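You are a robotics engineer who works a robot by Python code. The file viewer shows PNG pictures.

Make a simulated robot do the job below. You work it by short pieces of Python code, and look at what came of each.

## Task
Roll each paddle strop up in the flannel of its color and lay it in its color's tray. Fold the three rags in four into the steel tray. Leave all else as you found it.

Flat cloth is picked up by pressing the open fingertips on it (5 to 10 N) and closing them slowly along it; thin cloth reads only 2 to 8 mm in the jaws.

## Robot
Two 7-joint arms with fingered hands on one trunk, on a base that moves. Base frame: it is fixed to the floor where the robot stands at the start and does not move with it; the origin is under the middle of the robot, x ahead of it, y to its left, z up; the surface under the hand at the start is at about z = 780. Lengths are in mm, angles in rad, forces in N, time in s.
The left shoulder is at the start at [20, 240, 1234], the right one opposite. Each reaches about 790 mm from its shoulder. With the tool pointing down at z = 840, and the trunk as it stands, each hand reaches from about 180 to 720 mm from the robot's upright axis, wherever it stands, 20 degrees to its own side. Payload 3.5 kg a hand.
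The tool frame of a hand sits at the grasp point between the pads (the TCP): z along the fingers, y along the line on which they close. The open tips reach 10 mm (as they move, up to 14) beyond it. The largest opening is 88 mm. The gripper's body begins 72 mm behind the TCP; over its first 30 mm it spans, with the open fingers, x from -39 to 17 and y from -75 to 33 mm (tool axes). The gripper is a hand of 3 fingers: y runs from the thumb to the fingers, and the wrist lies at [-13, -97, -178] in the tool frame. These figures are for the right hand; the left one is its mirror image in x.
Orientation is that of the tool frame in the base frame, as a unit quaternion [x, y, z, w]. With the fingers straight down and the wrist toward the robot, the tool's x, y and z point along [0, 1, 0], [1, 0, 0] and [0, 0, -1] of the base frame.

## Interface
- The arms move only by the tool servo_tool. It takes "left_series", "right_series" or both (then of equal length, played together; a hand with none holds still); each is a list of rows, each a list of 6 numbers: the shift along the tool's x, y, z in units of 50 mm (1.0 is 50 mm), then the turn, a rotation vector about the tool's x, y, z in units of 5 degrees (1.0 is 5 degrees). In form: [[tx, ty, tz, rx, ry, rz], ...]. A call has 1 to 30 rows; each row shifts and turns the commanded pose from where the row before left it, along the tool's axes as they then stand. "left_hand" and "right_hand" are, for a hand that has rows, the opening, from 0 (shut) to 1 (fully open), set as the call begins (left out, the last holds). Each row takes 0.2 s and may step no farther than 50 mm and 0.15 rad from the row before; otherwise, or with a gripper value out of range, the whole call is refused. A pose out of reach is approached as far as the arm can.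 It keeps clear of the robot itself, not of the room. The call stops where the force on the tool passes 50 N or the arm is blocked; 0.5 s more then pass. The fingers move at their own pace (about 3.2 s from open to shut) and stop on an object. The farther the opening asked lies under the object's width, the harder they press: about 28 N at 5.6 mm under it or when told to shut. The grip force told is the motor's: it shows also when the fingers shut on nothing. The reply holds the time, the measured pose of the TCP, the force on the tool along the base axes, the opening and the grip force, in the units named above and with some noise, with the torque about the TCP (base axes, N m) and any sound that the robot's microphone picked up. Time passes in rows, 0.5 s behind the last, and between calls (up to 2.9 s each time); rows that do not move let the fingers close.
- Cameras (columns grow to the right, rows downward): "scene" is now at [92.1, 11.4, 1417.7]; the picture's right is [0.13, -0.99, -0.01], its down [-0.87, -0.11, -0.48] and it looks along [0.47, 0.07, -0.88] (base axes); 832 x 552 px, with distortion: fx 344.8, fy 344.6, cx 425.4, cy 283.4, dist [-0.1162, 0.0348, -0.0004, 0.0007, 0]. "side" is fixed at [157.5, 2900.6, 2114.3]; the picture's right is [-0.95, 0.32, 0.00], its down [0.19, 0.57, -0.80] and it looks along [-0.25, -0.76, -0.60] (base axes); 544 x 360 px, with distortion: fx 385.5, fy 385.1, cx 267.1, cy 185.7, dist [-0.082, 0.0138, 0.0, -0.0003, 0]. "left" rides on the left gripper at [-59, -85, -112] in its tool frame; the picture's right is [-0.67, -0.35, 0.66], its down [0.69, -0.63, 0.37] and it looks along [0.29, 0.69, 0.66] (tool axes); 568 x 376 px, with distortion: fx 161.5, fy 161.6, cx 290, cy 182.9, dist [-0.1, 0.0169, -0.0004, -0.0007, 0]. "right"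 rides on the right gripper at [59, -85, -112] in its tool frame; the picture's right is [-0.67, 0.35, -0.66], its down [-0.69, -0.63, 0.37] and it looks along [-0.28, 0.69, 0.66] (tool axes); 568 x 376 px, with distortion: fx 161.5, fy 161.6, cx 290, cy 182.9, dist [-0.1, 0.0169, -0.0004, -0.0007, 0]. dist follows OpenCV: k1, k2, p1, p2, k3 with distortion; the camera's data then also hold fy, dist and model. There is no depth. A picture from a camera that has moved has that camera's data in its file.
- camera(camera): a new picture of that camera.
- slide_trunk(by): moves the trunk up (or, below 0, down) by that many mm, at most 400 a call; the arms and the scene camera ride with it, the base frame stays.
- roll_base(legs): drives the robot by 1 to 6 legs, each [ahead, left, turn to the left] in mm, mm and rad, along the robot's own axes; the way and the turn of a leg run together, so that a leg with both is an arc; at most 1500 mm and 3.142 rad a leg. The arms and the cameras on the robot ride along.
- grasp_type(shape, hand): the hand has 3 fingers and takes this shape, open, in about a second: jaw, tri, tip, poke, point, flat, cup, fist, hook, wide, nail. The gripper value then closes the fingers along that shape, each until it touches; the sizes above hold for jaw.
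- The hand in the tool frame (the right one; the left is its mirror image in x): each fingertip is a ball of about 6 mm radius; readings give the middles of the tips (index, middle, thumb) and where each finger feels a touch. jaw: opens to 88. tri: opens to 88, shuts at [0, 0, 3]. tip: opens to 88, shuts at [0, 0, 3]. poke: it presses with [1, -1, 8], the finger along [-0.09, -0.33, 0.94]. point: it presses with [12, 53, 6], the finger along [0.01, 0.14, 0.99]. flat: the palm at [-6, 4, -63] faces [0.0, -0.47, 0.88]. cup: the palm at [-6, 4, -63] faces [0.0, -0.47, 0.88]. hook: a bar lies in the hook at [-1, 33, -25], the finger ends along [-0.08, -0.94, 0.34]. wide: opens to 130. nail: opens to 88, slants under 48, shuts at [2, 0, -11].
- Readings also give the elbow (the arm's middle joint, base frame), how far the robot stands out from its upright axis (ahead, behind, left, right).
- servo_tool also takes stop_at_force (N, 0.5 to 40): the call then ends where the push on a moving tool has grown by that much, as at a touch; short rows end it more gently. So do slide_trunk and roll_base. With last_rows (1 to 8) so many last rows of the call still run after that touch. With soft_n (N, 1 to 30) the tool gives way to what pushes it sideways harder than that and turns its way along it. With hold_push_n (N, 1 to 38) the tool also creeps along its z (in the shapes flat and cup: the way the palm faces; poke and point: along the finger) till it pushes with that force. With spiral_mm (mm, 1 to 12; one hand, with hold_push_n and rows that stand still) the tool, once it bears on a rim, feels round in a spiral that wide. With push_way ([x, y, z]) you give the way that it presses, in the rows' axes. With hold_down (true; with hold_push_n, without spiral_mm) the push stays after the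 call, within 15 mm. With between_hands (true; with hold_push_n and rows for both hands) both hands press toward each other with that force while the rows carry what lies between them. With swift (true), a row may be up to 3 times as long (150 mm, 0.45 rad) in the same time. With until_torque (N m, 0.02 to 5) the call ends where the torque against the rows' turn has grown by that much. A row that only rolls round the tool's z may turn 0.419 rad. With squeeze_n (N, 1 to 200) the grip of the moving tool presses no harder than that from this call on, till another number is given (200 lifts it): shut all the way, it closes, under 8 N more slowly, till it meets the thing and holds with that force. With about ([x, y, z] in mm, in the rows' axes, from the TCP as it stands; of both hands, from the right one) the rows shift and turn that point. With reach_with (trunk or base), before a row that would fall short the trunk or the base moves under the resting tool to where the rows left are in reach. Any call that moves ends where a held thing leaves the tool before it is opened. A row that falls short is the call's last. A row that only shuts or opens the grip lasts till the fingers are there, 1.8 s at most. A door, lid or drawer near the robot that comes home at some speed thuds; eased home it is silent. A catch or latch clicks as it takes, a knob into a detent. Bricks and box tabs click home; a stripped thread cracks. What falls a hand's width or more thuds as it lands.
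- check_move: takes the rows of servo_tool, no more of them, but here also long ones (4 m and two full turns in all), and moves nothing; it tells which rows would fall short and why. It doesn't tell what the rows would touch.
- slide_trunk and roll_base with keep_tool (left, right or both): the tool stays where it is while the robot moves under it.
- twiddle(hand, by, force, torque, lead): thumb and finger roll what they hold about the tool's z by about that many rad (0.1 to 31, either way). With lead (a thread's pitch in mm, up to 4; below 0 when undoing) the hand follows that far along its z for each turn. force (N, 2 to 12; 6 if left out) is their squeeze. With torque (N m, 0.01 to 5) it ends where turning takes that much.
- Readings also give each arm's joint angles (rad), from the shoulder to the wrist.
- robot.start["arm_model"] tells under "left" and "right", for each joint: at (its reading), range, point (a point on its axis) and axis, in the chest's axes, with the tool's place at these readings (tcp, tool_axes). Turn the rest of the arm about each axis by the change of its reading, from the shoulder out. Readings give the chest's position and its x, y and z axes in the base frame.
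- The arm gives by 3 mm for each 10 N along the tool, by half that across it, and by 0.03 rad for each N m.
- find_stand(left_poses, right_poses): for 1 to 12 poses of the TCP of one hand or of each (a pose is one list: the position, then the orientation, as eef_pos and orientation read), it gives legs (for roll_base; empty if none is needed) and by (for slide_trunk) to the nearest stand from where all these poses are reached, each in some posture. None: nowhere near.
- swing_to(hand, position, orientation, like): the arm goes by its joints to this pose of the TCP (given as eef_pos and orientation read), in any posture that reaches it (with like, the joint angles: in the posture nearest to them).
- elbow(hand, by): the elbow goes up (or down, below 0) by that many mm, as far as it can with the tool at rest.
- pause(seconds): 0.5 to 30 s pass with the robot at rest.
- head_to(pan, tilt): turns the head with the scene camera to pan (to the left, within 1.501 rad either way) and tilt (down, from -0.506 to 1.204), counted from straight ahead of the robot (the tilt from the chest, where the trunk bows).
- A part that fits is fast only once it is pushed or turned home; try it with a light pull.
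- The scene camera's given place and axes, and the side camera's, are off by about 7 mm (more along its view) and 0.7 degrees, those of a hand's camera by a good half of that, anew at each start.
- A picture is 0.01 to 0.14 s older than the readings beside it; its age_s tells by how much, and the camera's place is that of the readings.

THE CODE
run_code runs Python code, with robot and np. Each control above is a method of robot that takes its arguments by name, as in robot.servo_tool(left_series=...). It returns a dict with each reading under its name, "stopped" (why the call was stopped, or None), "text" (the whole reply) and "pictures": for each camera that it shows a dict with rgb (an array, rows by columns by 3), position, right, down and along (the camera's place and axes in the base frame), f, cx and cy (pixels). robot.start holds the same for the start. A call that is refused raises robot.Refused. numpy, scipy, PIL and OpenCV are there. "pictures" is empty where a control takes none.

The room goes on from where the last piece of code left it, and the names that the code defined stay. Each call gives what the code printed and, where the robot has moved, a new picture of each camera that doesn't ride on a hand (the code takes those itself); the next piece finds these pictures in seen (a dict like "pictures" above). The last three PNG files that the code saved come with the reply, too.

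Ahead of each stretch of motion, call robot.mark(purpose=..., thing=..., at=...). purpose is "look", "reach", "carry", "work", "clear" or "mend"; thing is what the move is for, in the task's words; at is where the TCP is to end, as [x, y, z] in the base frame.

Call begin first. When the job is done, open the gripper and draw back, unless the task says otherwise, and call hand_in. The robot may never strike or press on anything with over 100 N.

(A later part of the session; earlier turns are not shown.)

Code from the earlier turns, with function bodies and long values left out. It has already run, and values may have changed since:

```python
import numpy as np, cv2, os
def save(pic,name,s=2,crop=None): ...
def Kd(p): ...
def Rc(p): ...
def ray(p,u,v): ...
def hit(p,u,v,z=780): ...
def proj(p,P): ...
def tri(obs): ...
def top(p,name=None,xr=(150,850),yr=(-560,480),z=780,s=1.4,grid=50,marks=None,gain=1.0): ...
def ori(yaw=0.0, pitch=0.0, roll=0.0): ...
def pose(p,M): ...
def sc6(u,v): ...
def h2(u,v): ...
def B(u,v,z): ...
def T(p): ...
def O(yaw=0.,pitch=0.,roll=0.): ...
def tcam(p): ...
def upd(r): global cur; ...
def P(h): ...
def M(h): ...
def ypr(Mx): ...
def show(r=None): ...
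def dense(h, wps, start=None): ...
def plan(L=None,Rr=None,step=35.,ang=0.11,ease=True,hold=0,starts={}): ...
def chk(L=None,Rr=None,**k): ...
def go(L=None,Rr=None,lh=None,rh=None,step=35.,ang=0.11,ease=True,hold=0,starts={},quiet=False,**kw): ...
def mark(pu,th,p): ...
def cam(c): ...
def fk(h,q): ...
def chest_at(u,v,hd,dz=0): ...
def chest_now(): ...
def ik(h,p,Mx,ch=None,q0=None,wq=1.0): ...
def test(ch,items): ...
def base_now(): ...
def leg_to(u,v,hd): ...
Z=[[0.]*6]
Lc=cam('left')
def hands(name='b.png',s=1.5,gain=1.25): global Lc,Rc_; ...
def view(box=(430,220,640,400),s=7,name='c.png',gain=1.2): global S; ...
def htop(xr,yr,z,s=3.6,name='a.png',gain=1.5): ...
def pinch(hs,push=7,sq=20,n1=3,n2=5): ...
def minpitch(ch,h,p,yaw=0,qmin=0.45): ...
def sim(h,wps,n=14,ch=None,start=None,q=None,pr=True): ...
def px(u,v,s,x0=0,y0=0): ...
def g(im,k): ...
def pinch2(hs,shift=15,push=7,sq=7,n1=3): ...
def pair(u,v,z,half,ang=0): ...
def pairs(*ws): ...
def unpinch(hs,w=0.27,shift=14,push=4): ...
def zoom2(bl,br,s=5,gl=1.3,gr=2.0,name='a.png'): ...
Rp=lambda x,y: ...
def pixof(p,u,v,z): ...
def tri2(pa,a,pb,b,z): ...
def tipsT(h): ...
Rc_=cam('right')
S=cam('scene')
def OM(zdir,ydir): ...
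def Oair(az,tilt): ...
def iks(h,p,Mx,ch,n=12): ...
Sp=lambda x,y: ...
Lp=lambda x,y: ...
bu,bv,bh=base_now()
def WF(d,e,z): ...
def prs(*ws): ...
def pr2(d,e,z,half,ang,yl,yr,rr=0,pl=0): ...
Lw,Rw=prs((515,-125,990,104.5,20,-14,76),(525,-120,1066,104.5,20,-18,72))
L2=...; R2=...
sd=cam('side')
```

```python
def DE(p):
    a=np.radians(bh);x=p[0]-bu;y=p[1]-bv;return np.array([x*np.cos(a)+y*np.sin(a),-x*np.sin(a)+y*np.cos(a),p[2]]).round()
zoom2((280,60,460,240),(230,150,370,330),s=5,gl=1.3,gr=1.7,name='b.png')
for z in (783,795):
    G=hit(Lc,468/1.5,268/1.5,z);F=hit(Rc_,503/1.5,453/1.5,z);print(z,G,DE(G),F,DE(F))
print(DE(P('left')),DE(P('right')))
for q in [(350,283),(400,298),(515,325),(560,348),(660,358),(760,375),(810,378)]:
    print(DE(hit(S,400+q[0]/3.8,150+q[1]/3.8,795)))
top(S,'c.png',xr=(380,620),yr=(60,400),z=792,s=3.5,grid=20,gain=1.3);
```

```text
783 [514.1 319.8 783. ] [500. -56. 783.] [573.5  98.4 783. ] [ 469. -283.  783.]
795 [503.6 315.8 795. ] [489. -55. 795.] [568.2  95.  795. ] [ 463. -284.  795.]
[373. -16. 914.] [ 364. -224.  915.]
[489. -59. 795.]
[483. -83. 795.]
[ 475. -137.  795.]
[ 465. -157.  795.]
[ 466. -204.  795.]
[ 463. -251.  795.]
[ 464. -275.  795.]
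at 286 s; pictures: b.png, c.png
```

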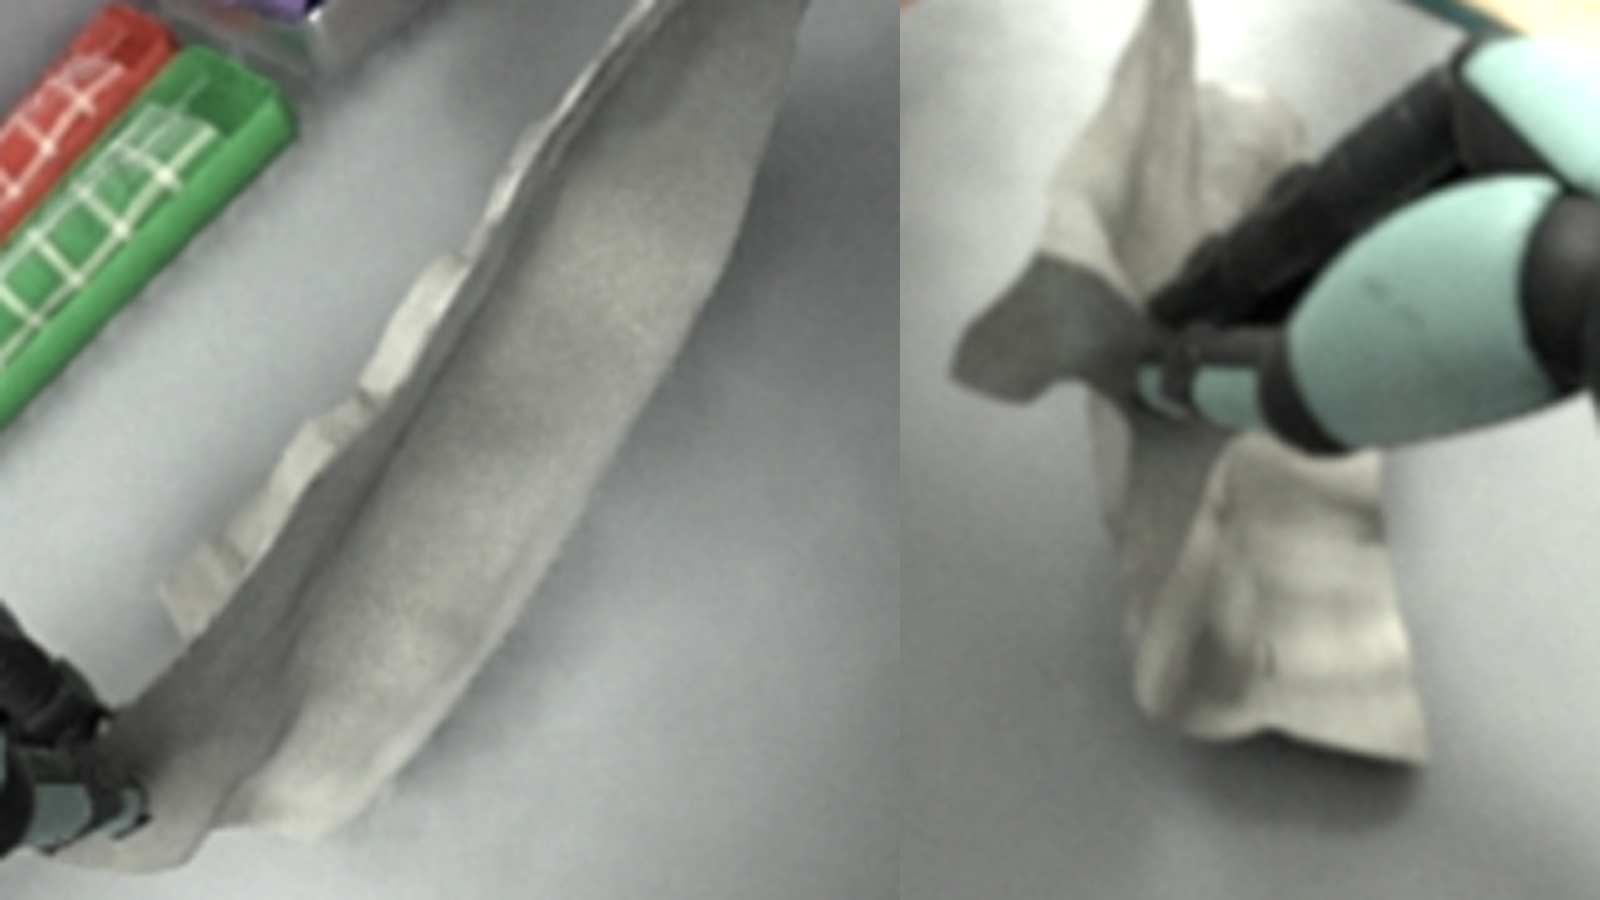

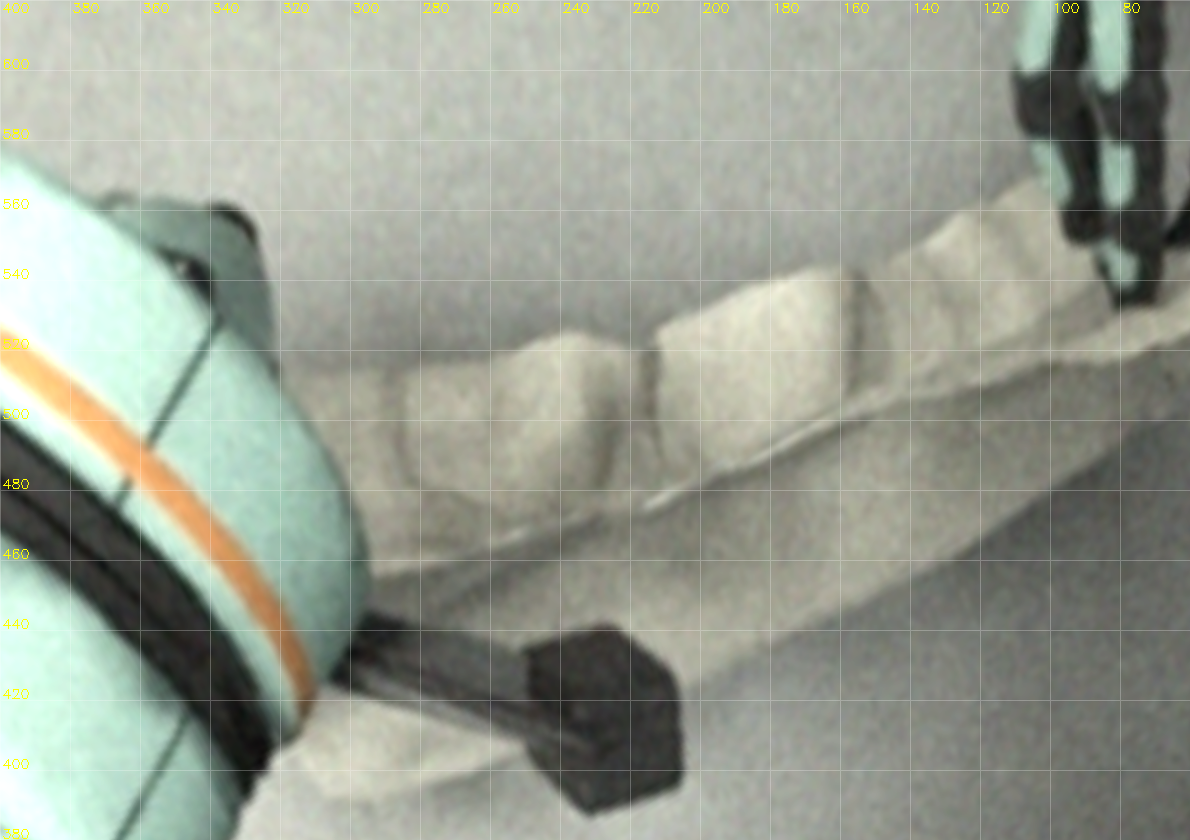

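```python
Lw,Rw=prs((425,-148,880,104.5,16.5,-12,72,32),(460,-165,828,104.5,13.7,-8,72,35))
mark('work','white rag',WF(483,-62,800))
print(chk(Lw,Rw))
r=go(Lw,Rw,step=24)
hands('b.png',gain=1.1);view(box=(440,150,740,370),s=4.2,name='c.png',gain=1.1);sd=cam('side');save(g(sd['rgb'],1.3),'a.png',10,(70,65,160,150))
```

```text
every row is in reach
left fingertips at the last pose, as now bent (base frame): [[534.0, 233.0, 824.0], [533.0, 246.0, 825.0], [522.0, 237.0, 824.0]]
right fingertips at the last pose, as now bent (base frame): [[548.0, 33.0, 827.0], [558.0, 29.0, 820.0], [550.0, 21.0, 825.0]]
L p [495.3 304.5 828. ] ypr [ 5.7 -0.1 -0.2] F [-0.4 -0.9  1.5] w 0.0 gf 8.0 elb [ 251.  557. 1018.] q [1.232, 0.405, -1.258, 1.737, 1.009, -1.644, 1.791]
R p [543.9 101.5 828. ] ypr [85.6 -0.4 34.9] F [ 0.8 -2.   1.6] w 0.0 gf 8.5 elb [ 397. -147.  963.] q [0.592, 0.826, -0.267, 1.377, 2.381, -1.967, 0.017]
t 287.8 base [ 31.4 178.6] 22.7 trunk [-219.0, 236.0]
at 288 s; pictures: scene, side, b.png, c.png, a.png
```

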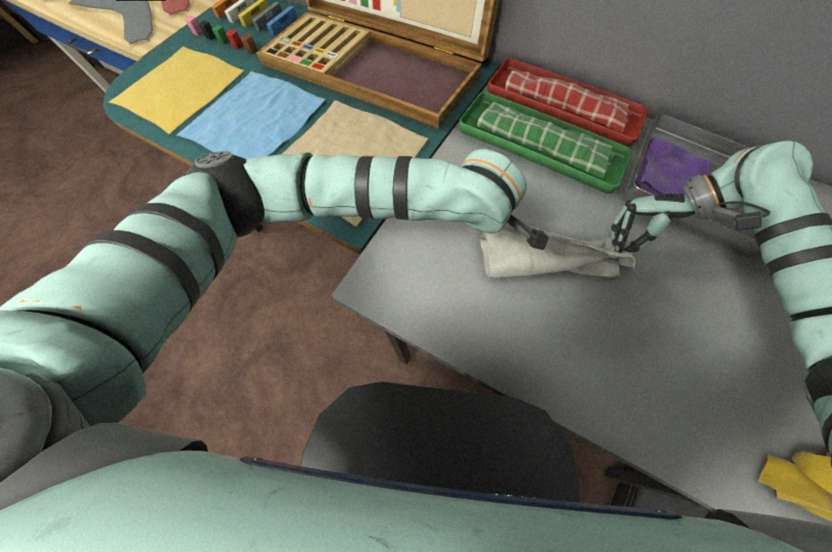

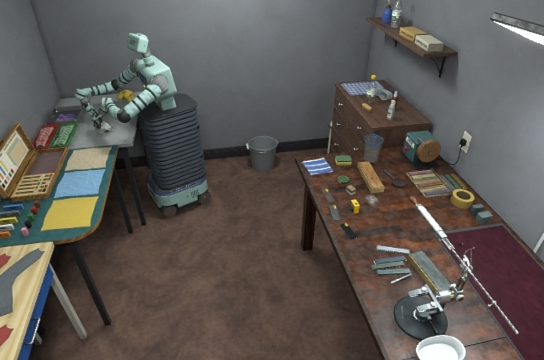

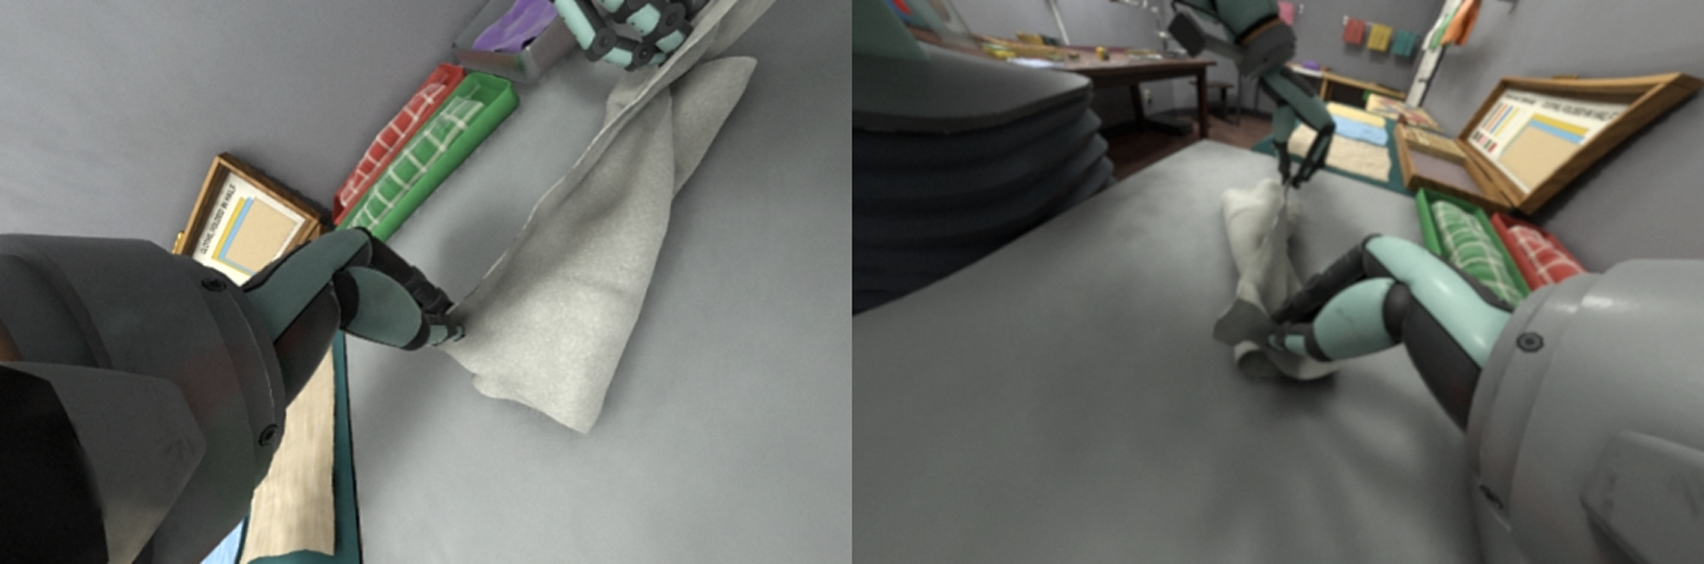

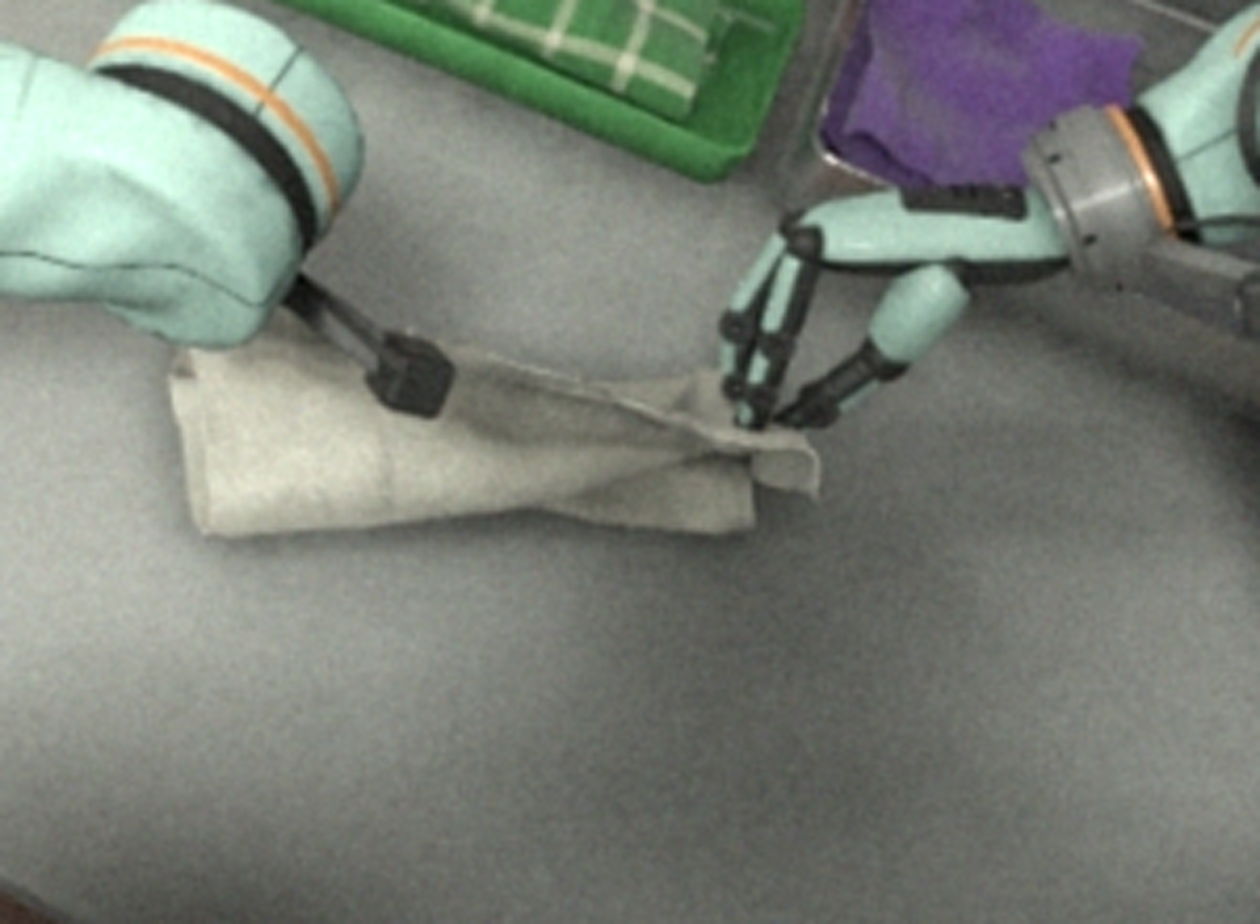

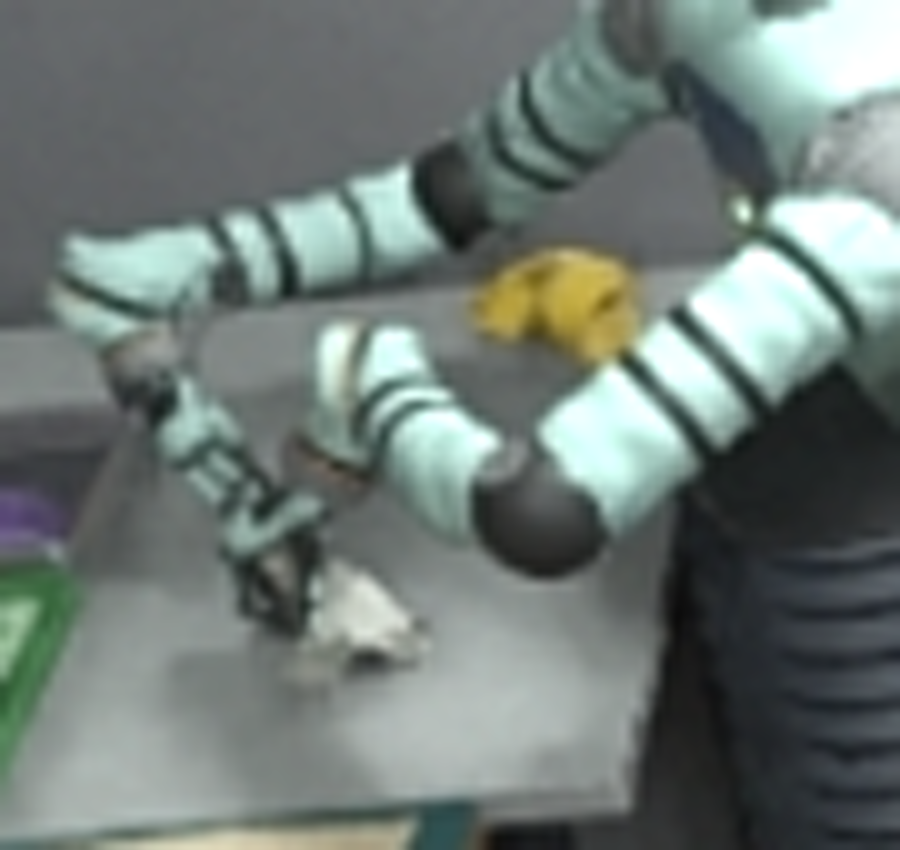

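```python
save(g(Rc_['rgb'],2.0),'a.png',8,(220,100,350,270))
save(g(Lc['rgb'],1.2),'b.png',4,(270,0,540,300))
top(S,'c.png',xr=(400,640),yr=(40,380),z=795,s=3.5,grid=20,gain=1.3);
```

```text
at 288 s; pictures: a.png, b.png, c.png
```

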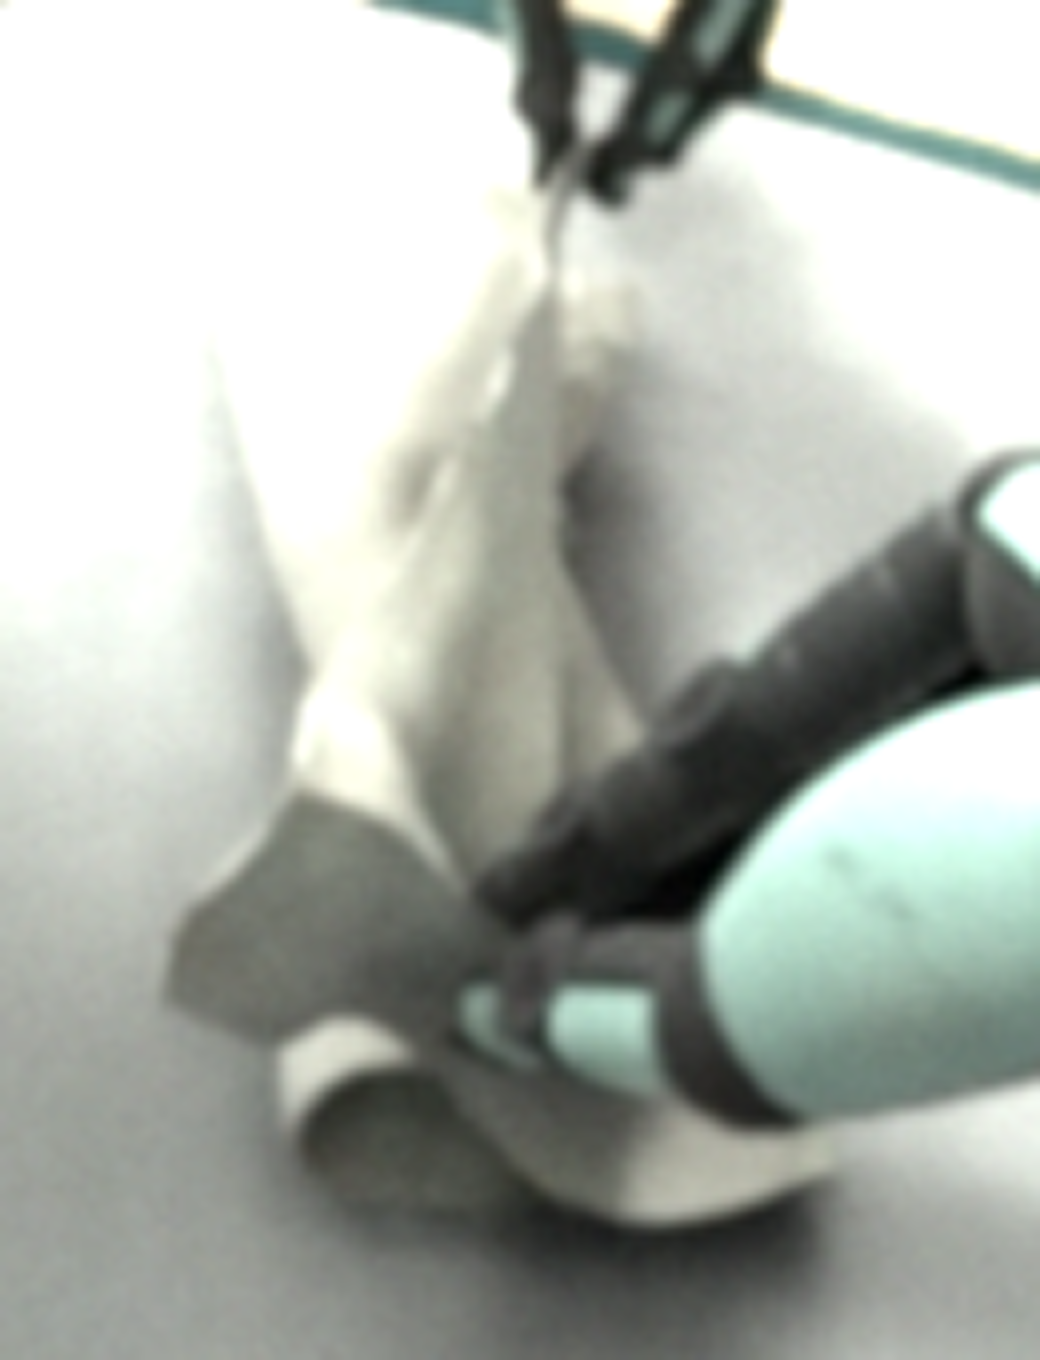

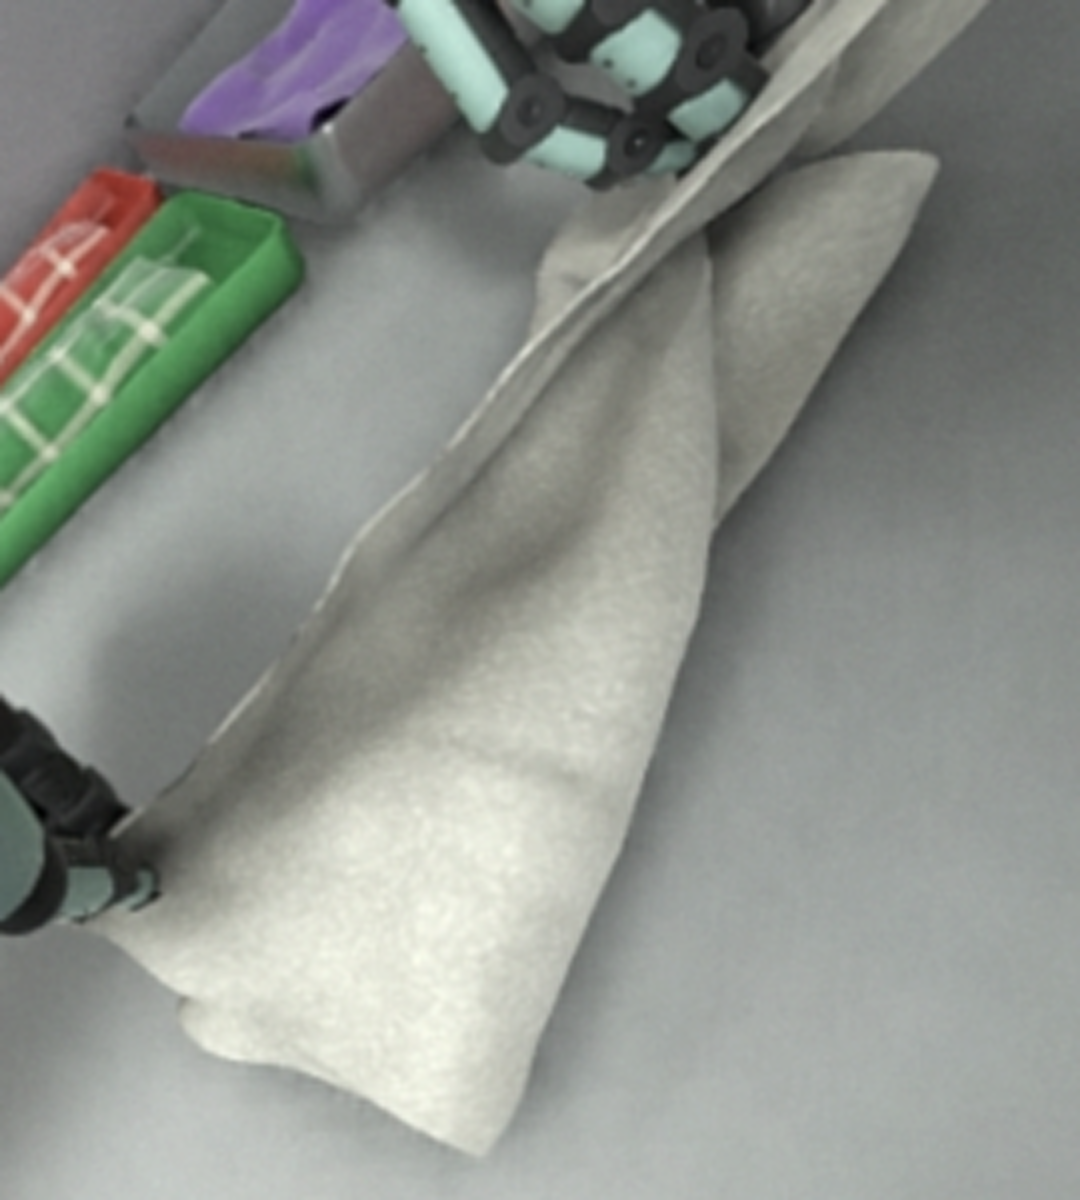

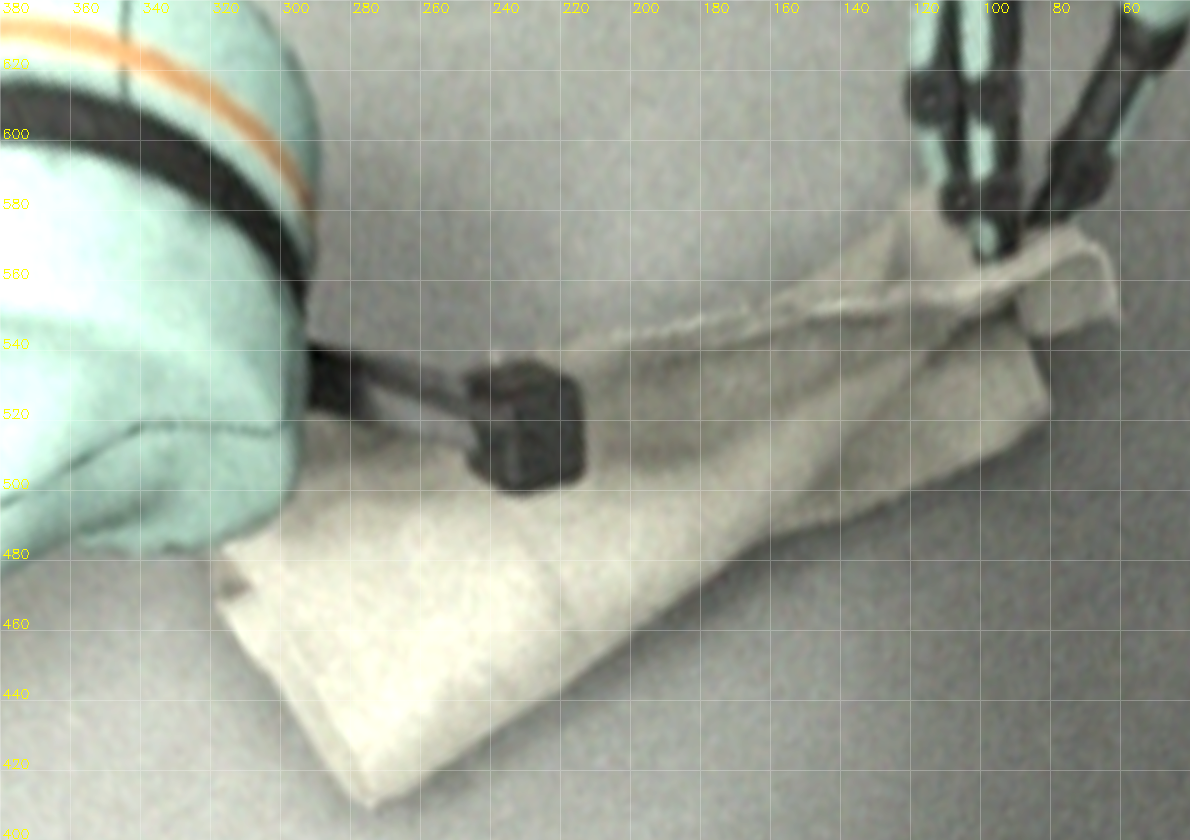

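```python
Lw,Rw=prs((428,-160,885,104.5,15,-10,72,32),(365,-155,895,104.5,16,-14,72,28),(312,-152,848,104.5,16,-22,72,22))
mark('mend','white rag',Lw[-1][0])
print(chk(Lw,Rw))
r=go(Lw,Rw,step=22)
hands('b.png',gain=1.1);view(box=(420,180,720,400),s=4.2,name='c.png',gain=1.1);top(S,'a.png',xr=(320,640),yr=(20,380),z=790,s=3.2,grid=20,gain=1.3);
```

```text
every row is in reach
left fingertips at the last pose, as now bent (base frame): [[382.0, 207.0, 844.0], [383.0, 220.0, 845.0], [371.0, 213.0, 844.0]]
right fingertips at the last pose, as now bent (base frame): [[406.0, 9.0, 846.0], [418.0, 5.0, 841.0], [409.0, -4.0, 845.0]]
L p [348.8 258.8 848. ] ypr [-5.9  0.1  0.1] F [ 0.7 -0.4  0.7] w 0.0 gf 8.1 elb [ 236.  567. 1005.] q [1.182, 0.442, -1.388, 2.258, 1.084, -2.004, 2.103]
R p [406.5  58.7 848.1] ypr [87.9  0.2 21.9] F [ 1.1 -0.4 -0.5] w 0.0 gf 8.3 elb [ 279. -239.  950.] q [0.045, 0.913, 0.021, 2.159, 2.169, -1.794, 0.086]
t 290.4 base [ 31.4 178.6] 22.7 trunk [-219.0, 236.0]
at 290 s; pictures: scene, side, b.png, c.png, a.png
```

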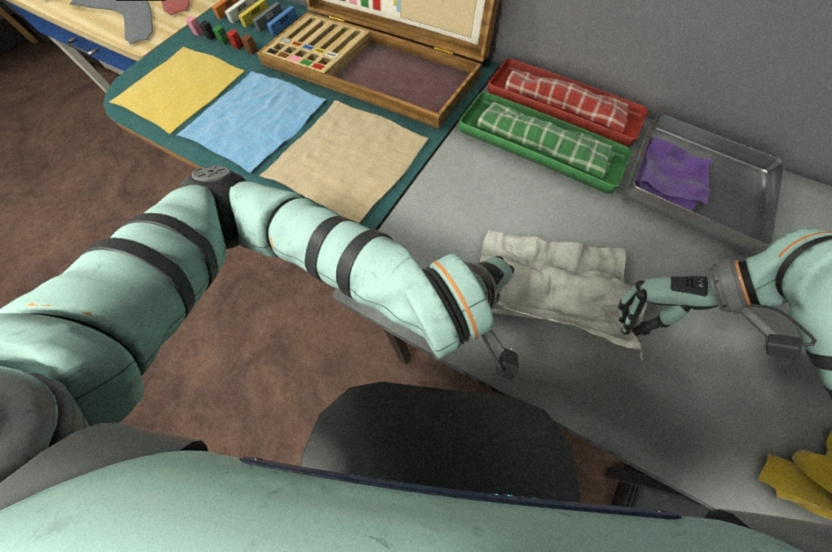

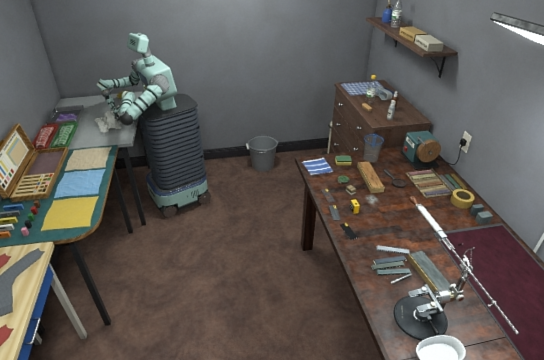

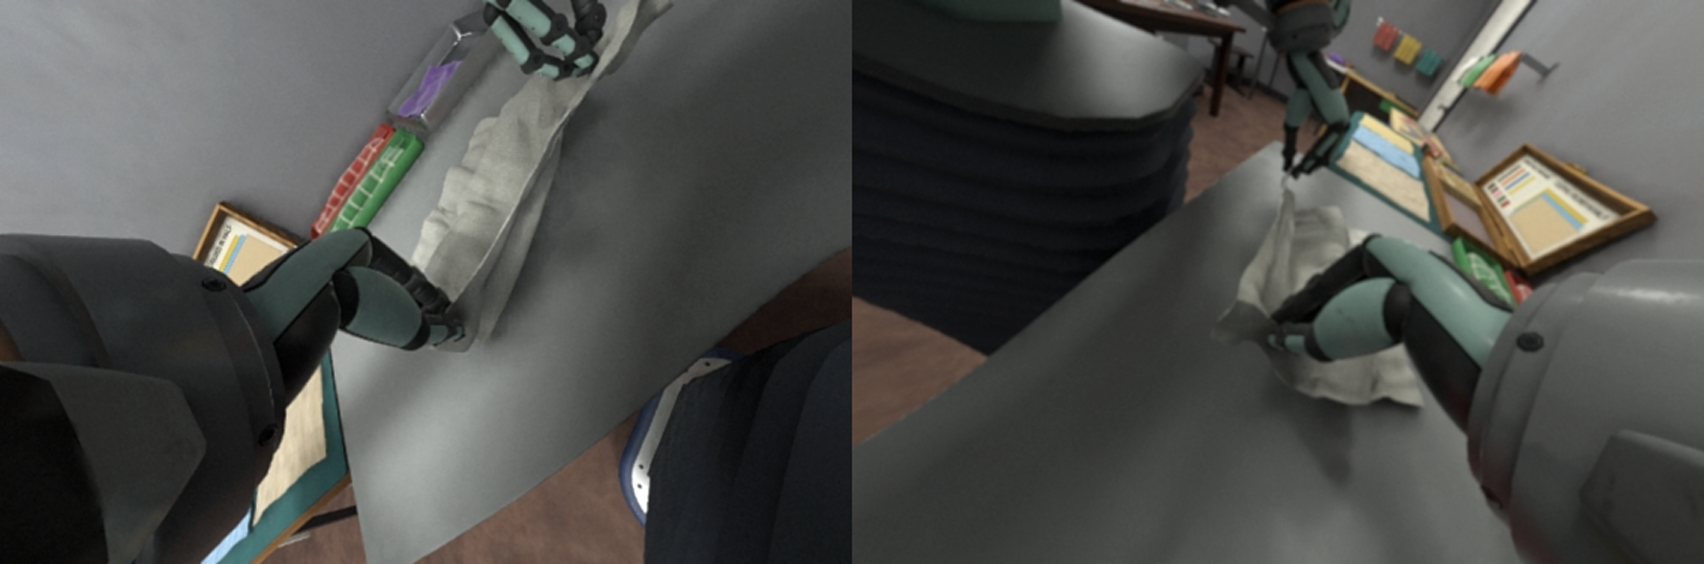

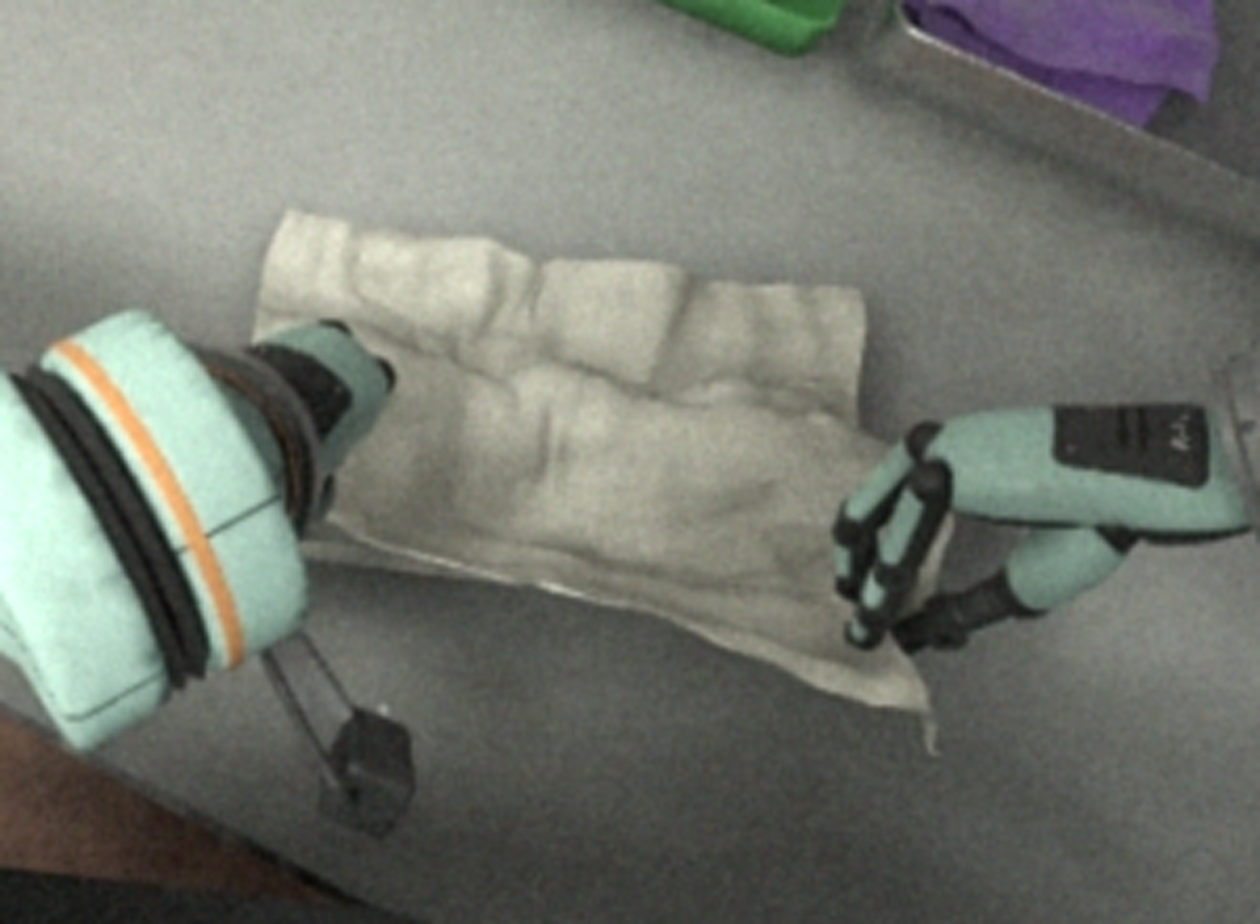

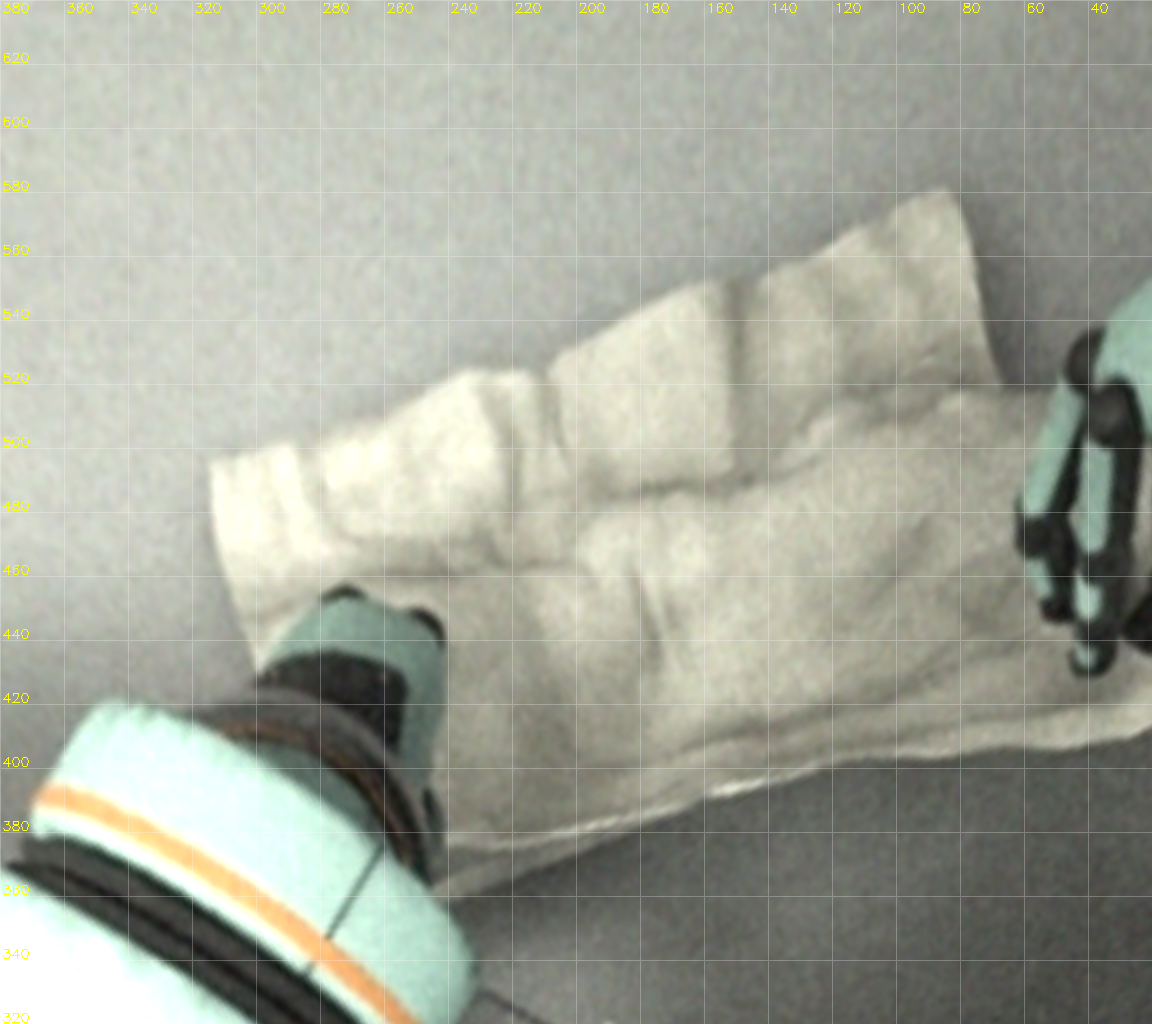

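```python
mark('mend','white rag',(378,50,792))
Lw=[((322,248,808),O(-25,0))];Rw=[((378,50,795),O(100,0))]
print(chk(Lw,Rw))
r=go(Lw,Rw,step=18,quiet=True)
r=upd(robot.servo_tool(right_series=Z*2,hold_push_n=4))
rows=Z*1+[[0,-14/50/4,0,0,0,0]]*4+Z*1
r=upd(robot.servo_tool(right_series=rows,right_hand=0.27,hold_push_n=4));show(r)
st={'right':(P('right')-[0,0,1.2],M('right'))}
mark('reach','white rag',(494,289,835))
pl,pr=P('left'),P('right')
r=go([(pl+[0,0,2],None)],None,lh=0.27,quiet=True)
r=go([(pl+[0,5,50],O(-32,0)),((430,285,865),O(-55,0)),((490,290,840),O(-70,0))],[(pr+[0,0,40],None),((480,75,860),O(105,0)),((560,102,835),O(110,0))],step=35,starts=st)
hands('b.png',gain=1.1);view(box=(420,180,720,400),s=4.2,name='c.png',gain=1.1);htop((460,620),(50,350),785,s=4,gain=1.3)
```

```text
every row is in reach
left fingertips at the last pose, as now bent (base frame): [[353.0, 199.0, 803.0], [359.0, 211.0, 805.0], [345.0, 208.0, 803.0]]
right fingertips at the last pose, as now bent (base frame): [[377.0, 3.0, 791.0], [390.0, 1.0, 791.0], [382.0, -9.0, 792.0]]
L p [321.3 248.2 808. ] ypr [-25.2   0.1   0.2] F [ 0.4 -0.5  1.3] w 0.0 gf 7.9 elb [ 220.  587. 1001.] q [1.154, 0.517, -1.522, 2.264, 0.831, -1.595, 1.703]
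R p [380.5  35.8 791.1] ypr [99.9 -0.3  0.4] F [-1.5 -2.   0.9] w 24.6 gf 0.1 elb [ 186. -227.  912.] q [-0.211, 0.677, 0.106, 2.306, 1.826, -1.808, -0.396]
t 294.9 base [ 31.4 178.6] 22.7 trunk [-219.0, 236.0]
L p [490.4 290.4 839.2] ypr [-69.9   0.2  -0.3] F [-1.3  1.1 -0.6] w 24.6 gf 0.1 elb [ 261.  580. 1077.] q [1.407, 0.52, -1.365, 1.477, 1.909, -0.93, -0.267]
R p [560.  102.4 837.1] ypr [110.3   0.4  -0.2] F [-0.7 -2.5  0.9] w 25.0 gf 0.0 elb [ 379. -153.  948.] q [0.508, 0.789, -0.131, 1.676, 2.091, -1.955, -0.461]
t 298.3 base [ 31.4 178.6] 22.7 trunk [-219.0, 236.0]
at 298 s; pictures: scene, side, b.png, c.png, a.png
```

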